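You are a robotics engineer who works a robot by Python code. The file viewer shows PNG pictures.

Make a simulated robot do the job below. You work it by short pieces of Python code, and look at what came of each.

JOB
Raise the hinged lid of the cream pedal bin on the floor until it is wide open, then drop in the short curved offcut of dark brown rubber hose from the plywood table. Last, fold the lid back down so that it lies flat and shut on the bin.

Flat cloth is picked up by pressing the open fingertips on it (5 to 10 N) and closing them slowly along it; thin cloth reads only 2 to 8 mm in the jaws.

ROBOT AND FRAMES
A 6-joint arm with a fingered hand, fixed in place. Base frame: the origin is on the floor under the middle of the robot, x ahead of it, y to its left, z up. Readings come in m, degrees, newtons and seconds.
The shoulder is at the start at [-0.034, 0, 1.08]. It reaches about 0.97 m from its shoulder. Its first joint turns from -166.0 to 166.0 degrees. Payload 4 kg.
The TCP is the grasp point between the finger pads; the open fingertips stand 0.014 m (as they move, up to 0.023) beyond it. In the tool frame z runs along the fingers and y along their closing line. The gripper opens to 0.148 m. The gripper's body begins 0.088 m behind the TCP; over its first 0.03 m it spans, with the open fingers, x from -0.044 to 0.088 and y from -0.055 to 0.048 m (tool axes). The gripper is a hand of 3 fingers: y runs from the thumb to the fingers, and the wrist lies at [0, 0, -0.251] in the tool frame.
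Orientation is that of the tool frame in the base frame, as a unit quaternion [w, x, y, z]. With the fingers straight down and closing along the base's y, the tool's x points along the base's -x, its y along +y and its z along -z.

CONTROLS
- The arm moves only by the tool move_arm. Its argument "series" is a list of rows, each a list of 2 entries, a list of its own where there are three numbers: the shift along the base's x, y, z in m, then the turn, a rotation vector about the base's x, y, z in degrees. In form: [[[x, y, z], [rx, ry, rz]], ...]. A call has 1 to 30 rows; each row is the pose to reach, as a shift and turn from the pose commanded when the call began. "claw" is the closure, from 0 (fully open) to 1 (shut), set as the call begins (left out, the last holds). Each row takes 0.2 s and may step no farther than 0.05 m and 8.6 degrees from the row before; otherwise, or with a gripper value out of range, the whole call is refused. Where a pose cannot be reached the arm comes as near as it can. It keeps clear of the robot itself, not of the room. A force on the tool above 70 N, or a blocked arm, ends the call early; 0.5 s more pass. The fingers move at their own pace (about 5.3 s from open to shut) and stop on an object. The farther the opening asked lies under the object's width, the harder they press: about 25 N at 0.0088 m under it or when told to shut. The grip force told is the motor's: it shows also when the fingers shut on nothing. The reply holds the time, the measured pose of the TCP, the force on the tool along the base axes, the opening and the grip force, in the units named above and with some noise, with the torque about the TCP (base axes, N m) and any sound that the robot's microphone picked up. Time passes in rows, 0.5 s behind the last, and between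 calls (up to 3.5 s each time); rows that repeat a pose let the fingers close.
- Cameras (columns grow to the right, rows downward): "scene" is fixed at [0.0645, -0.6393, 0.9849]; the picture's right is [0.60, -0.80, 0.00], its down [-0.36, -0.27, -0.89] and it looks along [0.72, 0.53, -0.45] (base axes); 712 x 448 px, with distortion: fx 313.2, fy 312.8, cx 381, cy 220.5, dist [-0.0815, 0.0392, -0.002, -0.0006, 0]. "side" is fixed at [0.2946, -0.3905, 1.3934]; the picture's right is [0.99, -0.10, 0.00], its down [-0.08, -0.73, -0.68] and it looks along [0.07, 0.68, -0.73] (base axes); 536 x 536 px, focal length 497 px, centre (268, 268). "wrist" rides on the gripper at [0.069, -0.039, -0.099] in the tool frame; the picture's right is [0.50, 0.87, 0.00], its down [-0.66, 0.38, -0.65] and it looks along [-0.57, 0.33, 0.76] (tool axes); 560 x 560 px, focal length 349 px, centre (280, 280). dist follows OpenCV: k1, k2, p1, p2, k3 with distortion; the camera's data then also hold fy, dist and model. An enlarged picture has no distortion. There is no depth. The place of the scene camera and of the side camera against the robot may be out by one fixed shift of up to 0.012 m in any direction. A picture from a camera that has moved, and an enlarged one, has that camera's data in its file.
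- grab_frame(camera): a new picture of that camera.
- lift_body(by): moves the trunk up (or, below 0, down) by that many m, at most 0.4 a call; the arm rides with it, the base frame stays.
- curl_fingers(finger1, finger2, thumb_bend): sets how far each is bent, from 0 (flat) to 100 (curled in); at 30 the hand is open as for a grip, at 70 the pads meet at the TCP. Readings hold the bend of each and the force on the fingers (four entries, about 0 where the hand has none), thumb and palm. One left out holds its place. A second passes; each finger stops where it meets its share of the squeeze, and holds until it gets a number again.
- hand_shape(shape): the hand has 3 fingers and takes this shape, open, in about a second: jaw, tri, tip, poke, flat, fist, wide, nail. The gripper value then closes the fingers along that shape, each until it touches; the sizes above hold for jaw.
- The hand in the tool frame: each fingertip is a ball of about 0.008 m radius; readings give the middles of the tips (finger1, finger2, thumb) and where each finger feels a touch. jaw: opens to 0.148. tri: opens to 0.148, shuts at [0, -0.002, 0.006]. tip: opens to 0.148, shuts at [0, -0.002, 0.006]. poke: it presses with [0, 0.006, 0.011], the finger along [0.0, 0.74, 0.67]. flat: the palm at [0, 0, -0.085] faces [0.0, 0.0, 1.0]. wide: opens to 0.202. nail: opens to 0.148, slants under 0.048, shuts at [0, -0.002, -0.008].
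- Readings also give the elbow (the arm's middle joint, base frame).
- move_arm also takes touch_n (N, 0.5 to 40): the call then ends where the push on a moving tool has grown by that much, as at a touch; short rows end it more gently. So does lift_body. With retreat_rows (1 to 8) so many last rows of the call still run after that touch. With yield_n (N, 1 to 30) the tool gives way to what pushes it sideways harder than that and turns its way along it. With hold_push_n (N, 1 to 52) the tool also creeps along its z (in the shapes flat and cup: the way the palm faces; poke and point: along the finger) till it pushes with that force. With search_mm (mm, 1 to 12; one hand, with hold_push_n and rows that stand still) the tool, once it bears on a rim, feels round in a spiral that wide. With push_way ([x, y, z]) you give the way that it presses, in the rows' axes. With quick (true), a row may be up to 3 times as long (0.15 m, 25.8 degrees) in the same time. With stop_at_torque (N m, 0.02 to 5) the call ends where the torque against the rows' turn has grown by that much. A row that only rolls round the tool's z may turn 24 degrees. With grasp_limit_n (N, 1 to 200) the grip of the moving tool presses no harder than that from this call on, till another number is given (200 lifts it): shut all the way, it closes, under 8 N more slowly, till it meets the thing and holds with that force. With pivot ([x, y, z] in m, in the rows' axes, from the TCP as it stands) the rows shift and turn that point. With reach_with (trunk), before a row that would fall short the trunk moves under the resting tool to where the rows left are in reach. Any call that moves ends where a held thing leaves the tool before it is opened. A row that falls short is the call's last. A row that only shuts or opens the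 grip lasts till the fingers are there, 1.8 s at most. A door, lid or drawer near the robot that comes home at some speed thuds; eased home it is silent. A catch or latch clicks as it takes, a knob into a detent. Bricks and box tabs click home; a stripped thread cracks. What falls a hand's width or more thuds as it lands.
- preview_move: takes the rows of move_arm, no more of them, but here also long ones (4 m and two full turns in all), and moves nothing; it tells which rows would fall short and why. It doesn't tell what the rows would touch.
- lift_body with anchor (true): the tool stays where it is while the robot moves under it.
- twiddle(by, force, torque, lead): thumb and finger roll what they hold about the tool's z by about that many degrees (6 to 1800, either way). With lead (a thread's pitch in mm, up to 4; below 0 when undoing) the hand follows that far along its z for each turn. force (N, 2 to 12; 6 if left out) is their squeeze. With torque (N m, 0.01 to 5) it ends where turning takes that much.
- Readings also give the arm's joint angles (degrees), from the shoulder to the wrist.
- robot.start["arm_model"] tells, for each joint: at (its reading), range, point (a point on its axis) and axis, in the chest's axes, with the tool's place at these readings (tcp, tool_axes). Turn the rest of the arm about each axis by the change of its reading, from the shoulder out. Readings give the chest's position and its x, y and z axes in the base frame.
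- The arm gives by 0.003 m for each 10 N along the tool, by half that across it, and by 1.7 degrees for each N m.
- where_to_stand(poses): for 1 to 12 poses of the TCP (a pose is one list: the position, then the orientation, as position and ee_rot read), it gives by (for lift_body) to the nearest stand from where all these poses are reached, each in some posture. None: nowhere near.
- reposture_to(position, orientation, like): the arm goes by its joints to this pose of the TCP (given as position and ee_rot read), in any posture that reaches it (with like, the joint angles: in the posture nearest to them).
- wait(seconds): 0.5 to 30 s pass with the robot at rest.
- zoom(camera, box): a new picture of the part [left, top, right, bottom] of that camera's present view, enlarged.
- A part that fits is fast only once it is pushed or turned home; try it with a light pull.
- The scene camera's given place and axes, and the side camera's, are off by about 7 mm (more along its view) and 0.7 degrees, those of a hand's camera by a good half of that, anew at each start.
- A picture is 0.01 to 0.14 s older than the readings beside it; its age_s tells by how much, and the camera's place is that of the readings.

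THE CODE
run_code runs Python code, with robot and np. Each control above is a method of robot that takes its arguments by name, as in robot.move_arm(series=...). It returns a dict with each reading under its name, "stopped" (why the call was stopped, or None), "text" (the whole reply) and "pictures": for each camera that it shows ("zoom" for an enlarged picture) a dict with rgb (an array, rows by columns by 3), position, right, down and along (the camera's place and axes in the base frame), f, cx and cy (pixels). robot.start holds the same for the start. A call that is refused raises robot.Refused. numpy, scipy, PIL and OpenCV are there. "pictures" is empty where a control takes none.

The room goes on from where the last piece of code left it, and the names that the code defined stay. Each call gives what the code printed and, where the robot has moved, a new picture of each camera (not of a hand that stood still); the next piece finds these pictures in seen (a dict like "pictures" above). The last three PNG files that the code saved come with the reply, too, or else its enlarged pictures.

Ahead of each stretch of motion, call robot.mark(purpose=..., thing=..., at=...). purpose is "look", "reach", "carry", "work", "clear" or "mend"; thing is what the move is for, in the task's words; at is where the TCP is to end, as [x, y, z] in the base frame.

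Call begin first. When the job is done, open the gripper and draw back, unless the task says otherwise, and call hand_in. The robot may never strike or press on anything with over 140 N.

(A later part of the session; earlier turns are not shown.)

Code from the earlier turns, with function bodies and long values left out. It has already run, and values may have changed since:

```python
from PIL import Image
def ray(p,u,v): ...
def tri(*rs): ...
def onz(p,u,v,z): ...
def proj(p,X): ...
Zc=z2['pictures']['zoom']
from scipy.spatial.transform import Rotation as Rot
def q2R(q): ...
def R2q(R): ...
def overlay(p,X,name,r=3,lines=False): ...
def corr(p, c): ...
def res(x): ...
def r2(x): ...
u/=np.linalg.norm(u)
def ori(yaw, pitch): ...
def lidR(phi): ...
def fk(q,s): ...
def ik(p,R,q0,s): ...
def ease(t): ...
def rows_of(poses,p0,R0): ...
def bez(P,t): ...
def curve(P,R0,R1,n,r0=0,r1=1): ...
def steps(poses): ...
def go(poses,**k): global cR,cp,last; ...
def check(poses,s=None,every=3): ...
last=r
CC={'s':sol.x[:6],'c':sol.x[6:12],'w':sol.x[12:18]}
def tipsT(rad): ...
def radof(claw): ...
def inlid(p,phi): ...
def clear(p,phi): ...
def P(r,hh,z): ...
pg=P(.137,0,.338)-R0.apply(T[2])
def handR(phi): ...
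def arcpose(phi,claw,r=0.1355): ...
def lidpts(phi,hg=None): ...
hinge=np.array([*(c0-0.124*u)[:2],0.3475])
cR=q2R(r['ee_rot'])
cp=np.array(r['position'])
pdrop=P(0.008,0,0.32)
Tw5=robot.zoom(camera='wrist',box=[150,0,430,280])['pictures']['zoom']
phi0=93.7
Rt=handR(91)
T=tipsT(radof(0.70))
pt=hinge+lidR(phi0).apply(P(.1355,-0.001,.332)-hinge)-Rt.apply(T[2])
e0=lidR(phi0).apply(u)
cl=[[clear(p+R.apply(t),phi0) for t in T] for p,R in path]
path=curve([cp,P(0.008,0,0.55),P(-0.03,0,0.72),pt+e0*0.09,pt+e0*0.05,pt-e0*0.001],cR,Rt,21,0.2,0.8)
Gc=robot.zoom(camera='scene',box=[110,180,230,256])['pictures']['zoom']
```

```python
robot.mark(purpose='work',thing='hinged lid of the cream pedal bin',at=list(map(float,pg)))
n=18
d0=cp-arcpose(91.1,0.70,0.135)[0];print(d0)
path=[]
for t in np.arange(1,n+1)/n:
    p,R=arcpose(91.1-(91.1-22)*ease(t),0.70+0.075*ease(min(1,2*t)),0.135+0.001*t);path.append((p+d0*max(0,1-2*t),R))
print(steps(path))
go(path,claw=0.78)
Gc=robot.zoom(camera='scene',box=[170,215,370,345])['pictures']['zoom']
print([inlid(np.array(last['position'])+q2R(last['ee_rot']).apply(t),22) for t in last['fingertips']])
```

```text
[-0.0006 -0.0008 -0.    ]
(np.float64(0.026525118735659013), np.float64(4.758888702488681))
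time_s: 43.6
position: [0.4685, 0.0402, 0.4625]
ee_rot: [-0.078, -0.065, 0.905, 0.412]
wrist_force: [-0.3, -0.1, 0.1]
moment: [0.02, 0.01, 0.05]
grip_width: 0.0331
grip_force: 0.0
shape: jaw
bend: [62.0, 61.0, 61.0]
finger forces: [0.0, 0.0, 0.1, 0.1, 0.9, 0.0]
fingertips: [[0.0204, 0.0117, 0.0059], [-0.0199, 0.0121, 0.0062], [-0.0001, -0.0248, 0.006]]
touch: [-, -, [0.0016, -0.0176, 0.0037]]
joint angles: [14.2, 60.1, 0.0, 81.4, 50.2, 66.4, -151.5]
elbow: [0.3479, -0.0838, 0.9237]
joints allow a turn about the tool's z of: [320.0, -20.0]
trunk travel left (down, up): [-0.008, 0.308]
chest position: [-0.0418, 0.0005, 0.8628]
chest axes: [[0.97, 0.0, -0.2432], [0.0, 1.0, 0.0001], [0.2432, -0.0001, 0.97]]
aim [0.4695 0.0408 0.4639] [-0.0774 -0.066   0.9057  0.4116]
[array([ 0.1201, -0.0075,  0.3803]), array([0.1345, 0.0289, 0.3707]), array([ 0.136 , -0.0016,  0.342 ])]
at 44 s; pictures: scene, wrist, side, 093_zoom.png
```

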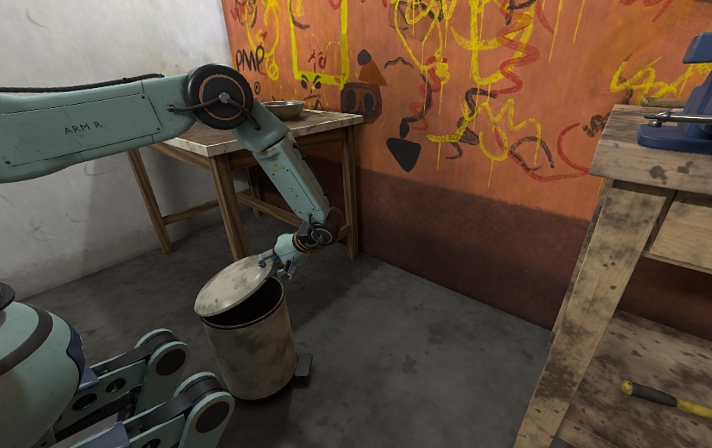

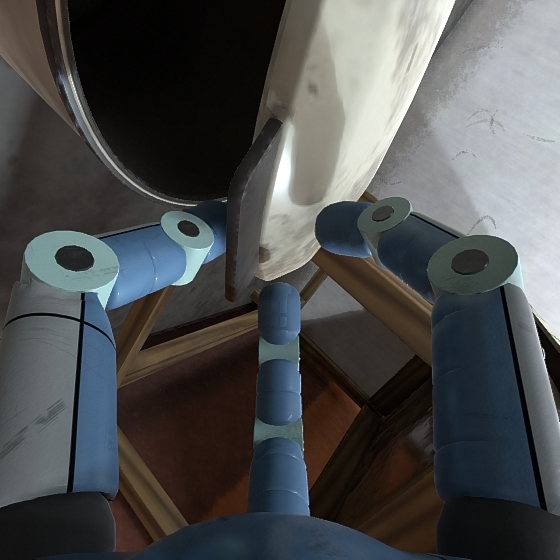

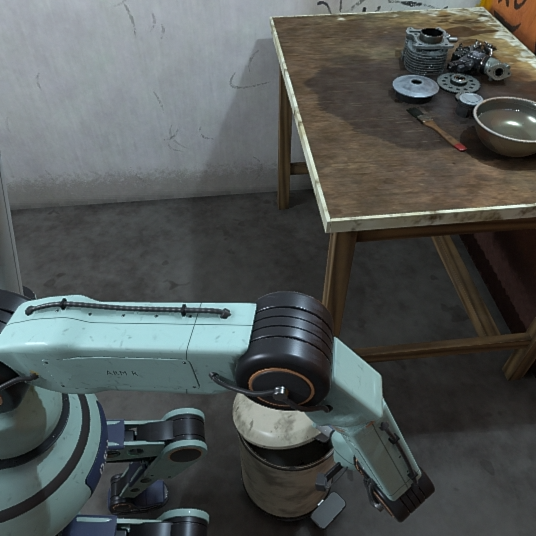

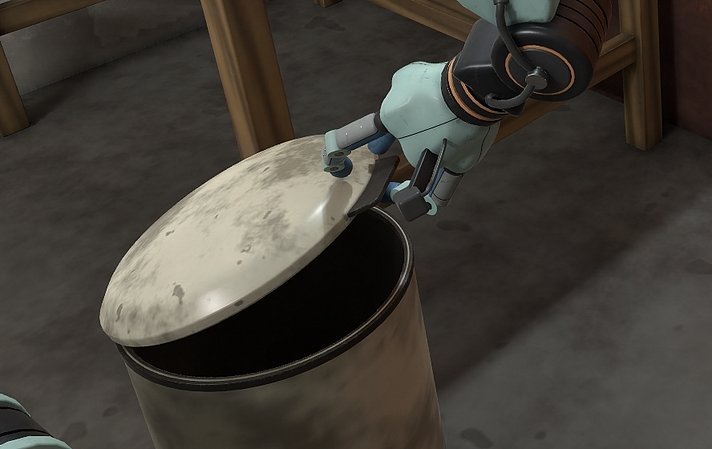

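```python
n=12
path=[arcpose(22-23.0*ease(t**0.85),0.775-0.075*min(1,5*t),0.136+0.0022*min(1,1.5*t)) for t in np.arange(1,n+1)/n]
print(steps(path))
go(path,claw=0.70)
Tw6=robot.zoom(camera='wrist',box=[130,0,430,300])['pictures']['zoom']
Gc=robot.zoom(camera='scene',box=[175,255,335,415])['pictures']['zoom']
print([inlid(np.array(last['position'])+q2R(last['ee_rot']).apply(t),0) for t in last['fingertips']])
```

```text
(np.float64(0.012656163444076792), np.float64(2.304096503680578))
time_s: 46.3
position: [0.4878, 0.0213, 0.3689]
ee_rot: [-0.1, 0.021, 0.843, 0.527]
wrist_force: [-0.6, 0.4, -0.3]
moment: [0.02, -0.01, -0.01]
grip_width: 0.0435
grip_force: 0.1
shape: jaw
bend: [58.0, 58.0, 58.0]
finger forces: [0.0, 0.0, 0.0, 0.1, 0.0, 0.0]
fingertips: [[0.026, 0.0152, 0.0051], [-0.0257, 0.0145, 0.0057], [-0.0002, -0.0297, 0.0062]]
joint angles: [18.4, 87.3, 0.0, 48.1, 57.2, 84.7, -142.2]
elbow: [0.3288, -0.1173, 0.75]
joints allow a turn about the tool's z of: [310.0, -30.0]
trunk travel left (down, up): [-0.008, 0.308]
chest position: [-0.0419, 0.0006, 0.8628]
chest axes: [[0.97, 0.0, -0.2431], [0.0, 1.0, 0.0], [0.2431, 0.0, 0.97]]
heard: thud
aim [0.4863 0.0214 0.3683] [-0.0993  0.0199  0.8432  0.528 ]
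[array([ 0.1143, -0.0043,  0.3852]), array([0.1411, 0.0386, 0.3744]), array([0.1394, 0.001 , 0.3399])]
at 46 s; pictures: scene, wrist, side, 096_zoom.png, 097_zoom.png
```

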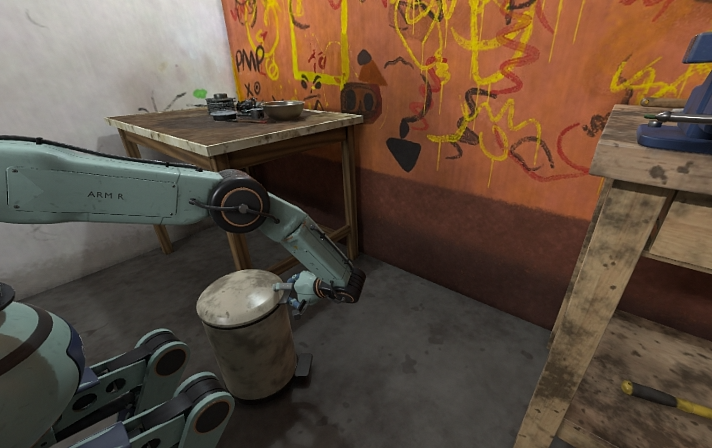

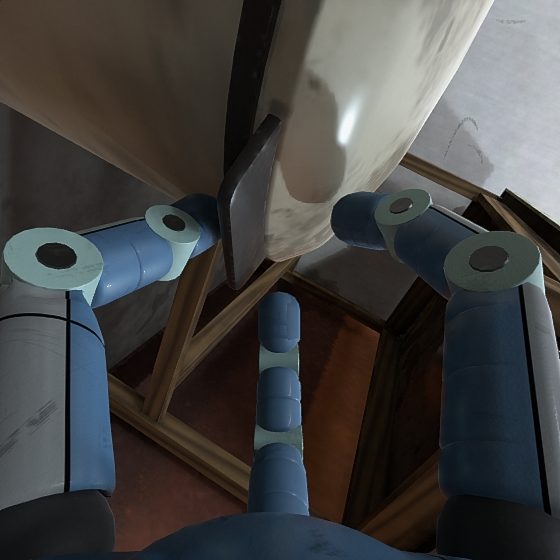

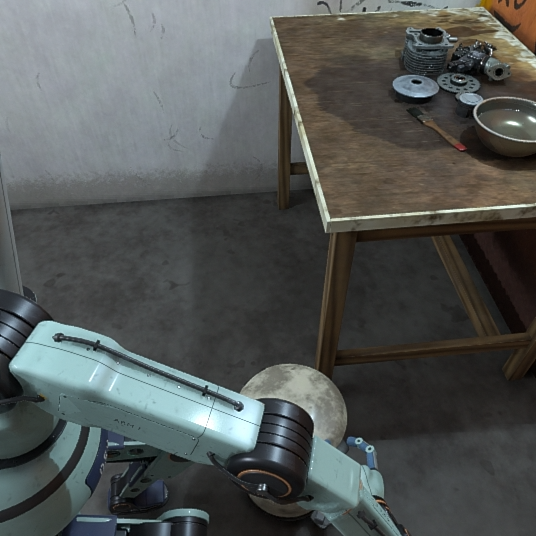

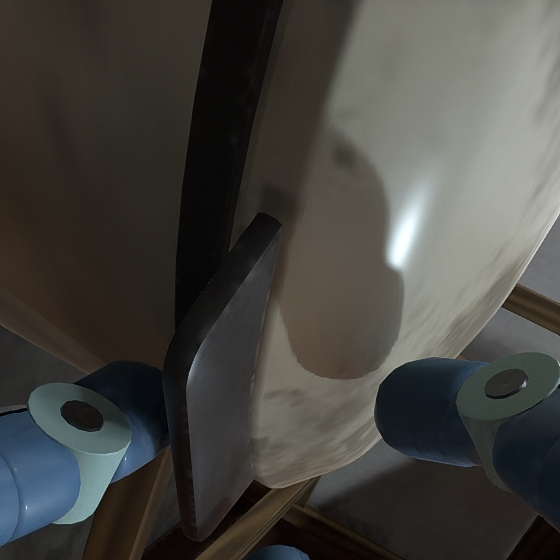

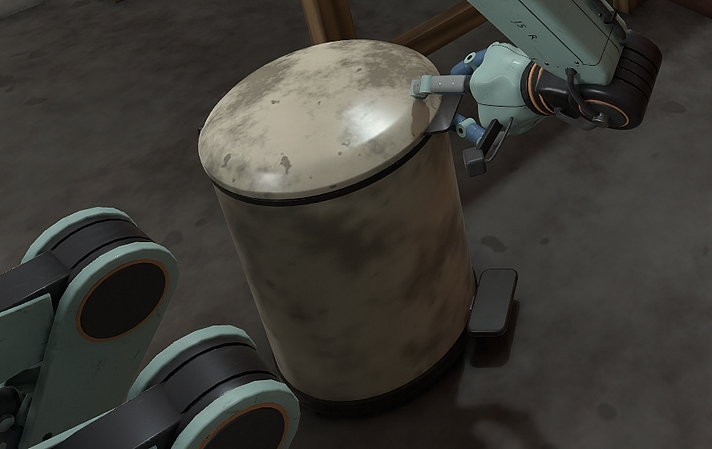

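```python
pe=np.array([0.495,-0.085,0.56])
robot.mark(purpose='clear',thing='hinged lid of the cream pedal bin',at=list(map(float,pe)))
Re=ori(27,45)*Rot.from_rotvec([0,0,np.radians(12)])
path=curve([cp,cp+[0.012,-0.07,-0.002],[0.497,-0.085,0.39],pe],cR,Re,16,0.2,1)
cl=[]
for i,(p,R) in enumerate(path):
    cl.append([clear(p+R.apply(t),0) for t in tipsT(radof(max(0,0.7-0.2*(i+1)/5.3)))]+[clear(p+R.apply(tipsT(radof(.7))[2]),0)])
print(np.min(cl,axis=(1,2)));check(path)
if np.min(cl)>=3:
    go(path,claw=0.0)
    Gc=robot.zoom(camera='scene',box=[175,255,335,415])['pictures']['zoom']
    Image.fromarray(np.vstack([Zc['rgb'],Gc['rgb']])).save('a.png')
```

```text
[  5   5   7  14  24  35  46  58  73  91 111 131 151 169 181 186]
0 [0.487 0.019 0.368] [  19.   87.    0.   48.   57.   85. -142.] 0.0
3 [ 0.491 -0.009  0.37 ] [  21.   90.    0.   42.   55.   88. -140.] 0.0
6 [ 0.495 -0.047  0.387] [  23.   86.    0.   44.   52.   87. -140.] 0.0
9 [ 0.496 -0.074  0.439] [  25.   73.    0.   59.   48.   81. -142.] 0.0
12 [ 0.496 -0.084  0.517] [  25.   58.    0.   73.   45.   76. -141.] 0.0
15 [ 0.495 -0.085  0.56 ] [  25.   51.    0.   78.   43.   75. -139.] 0.0
steps (np.float64(0.026937005922493065), np.float64(2.3384094238281232))
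time_s: 49.9
position: [0.4972, -0.0839, 0.5603]
ee_rot: [-0.068, 0.022, 0.922, 0.38]
wrist_force: [-0.3, 0.1, 0.7]
moment: [-0.02, 0.02, 0.02]
grip_width: 0.148
grip_force: 0.0
shape: jaw
bend: [30.0, 30.0, 30.0]
finger forces: [0.0, 0.0, 0.0, 0.0, 0.0, 0.0]
fingertips: [[0.0704, 0.0412, 0.0059], [-0.0712, 0.0413, 0.0066], [-0.0001, -0.0828, 0.0062]]
joint angles: [25.5, 51.3, 0.0, 77.9, 43.3, 75.0, -139.4]
elbow: [0.3143, -0.1351, 0.9843]
joints allow a turn about the tool's z of: [310.0, -30.0]
trunk travel left (down, up): [-0.008, 0.308]
chest position: [-0.042, 0.0007, 0.8628]
chest axes: [[0.97, 0.0, -0.2431], [0.0, 1.0, -0.0001], [0.2431, 0.0001, 0.97]]
aim [ 0.495 -0.085  0.56 ] [-0.0707  0.0218  0.9236  0.3761]
at 50 s; pictures: scene, wrist, side, a.png
```

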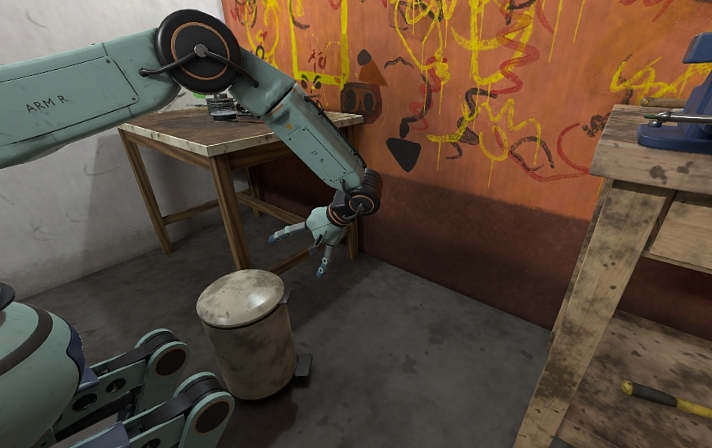

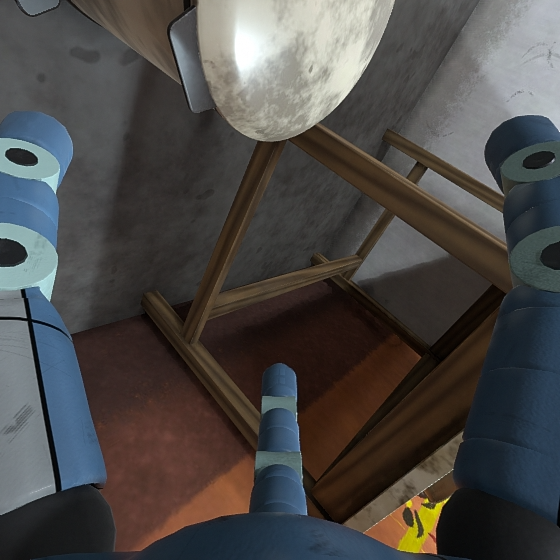

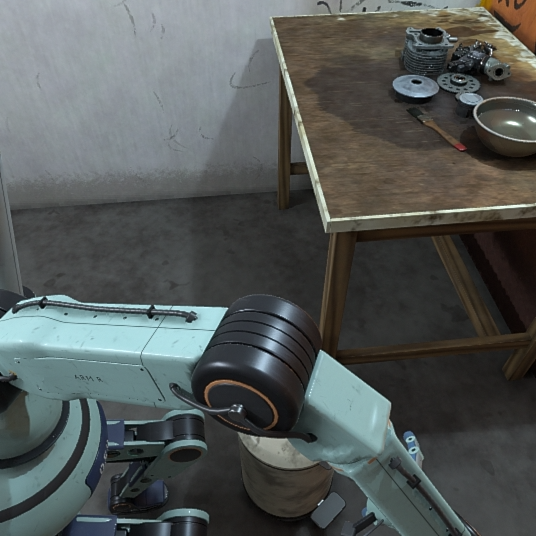

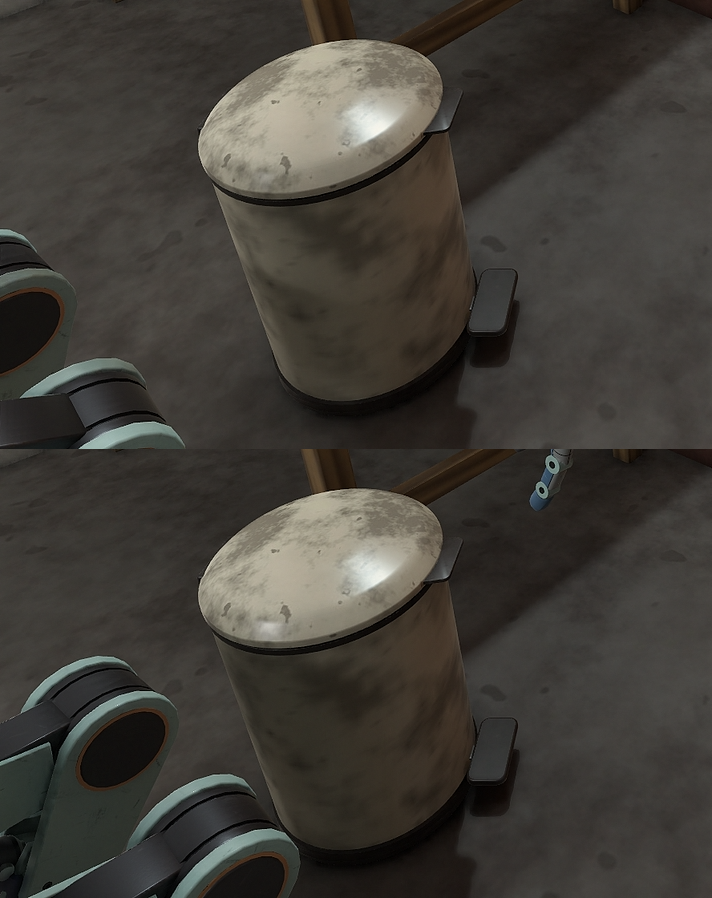

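Request:
hand_in()

```text
Handed in.
```

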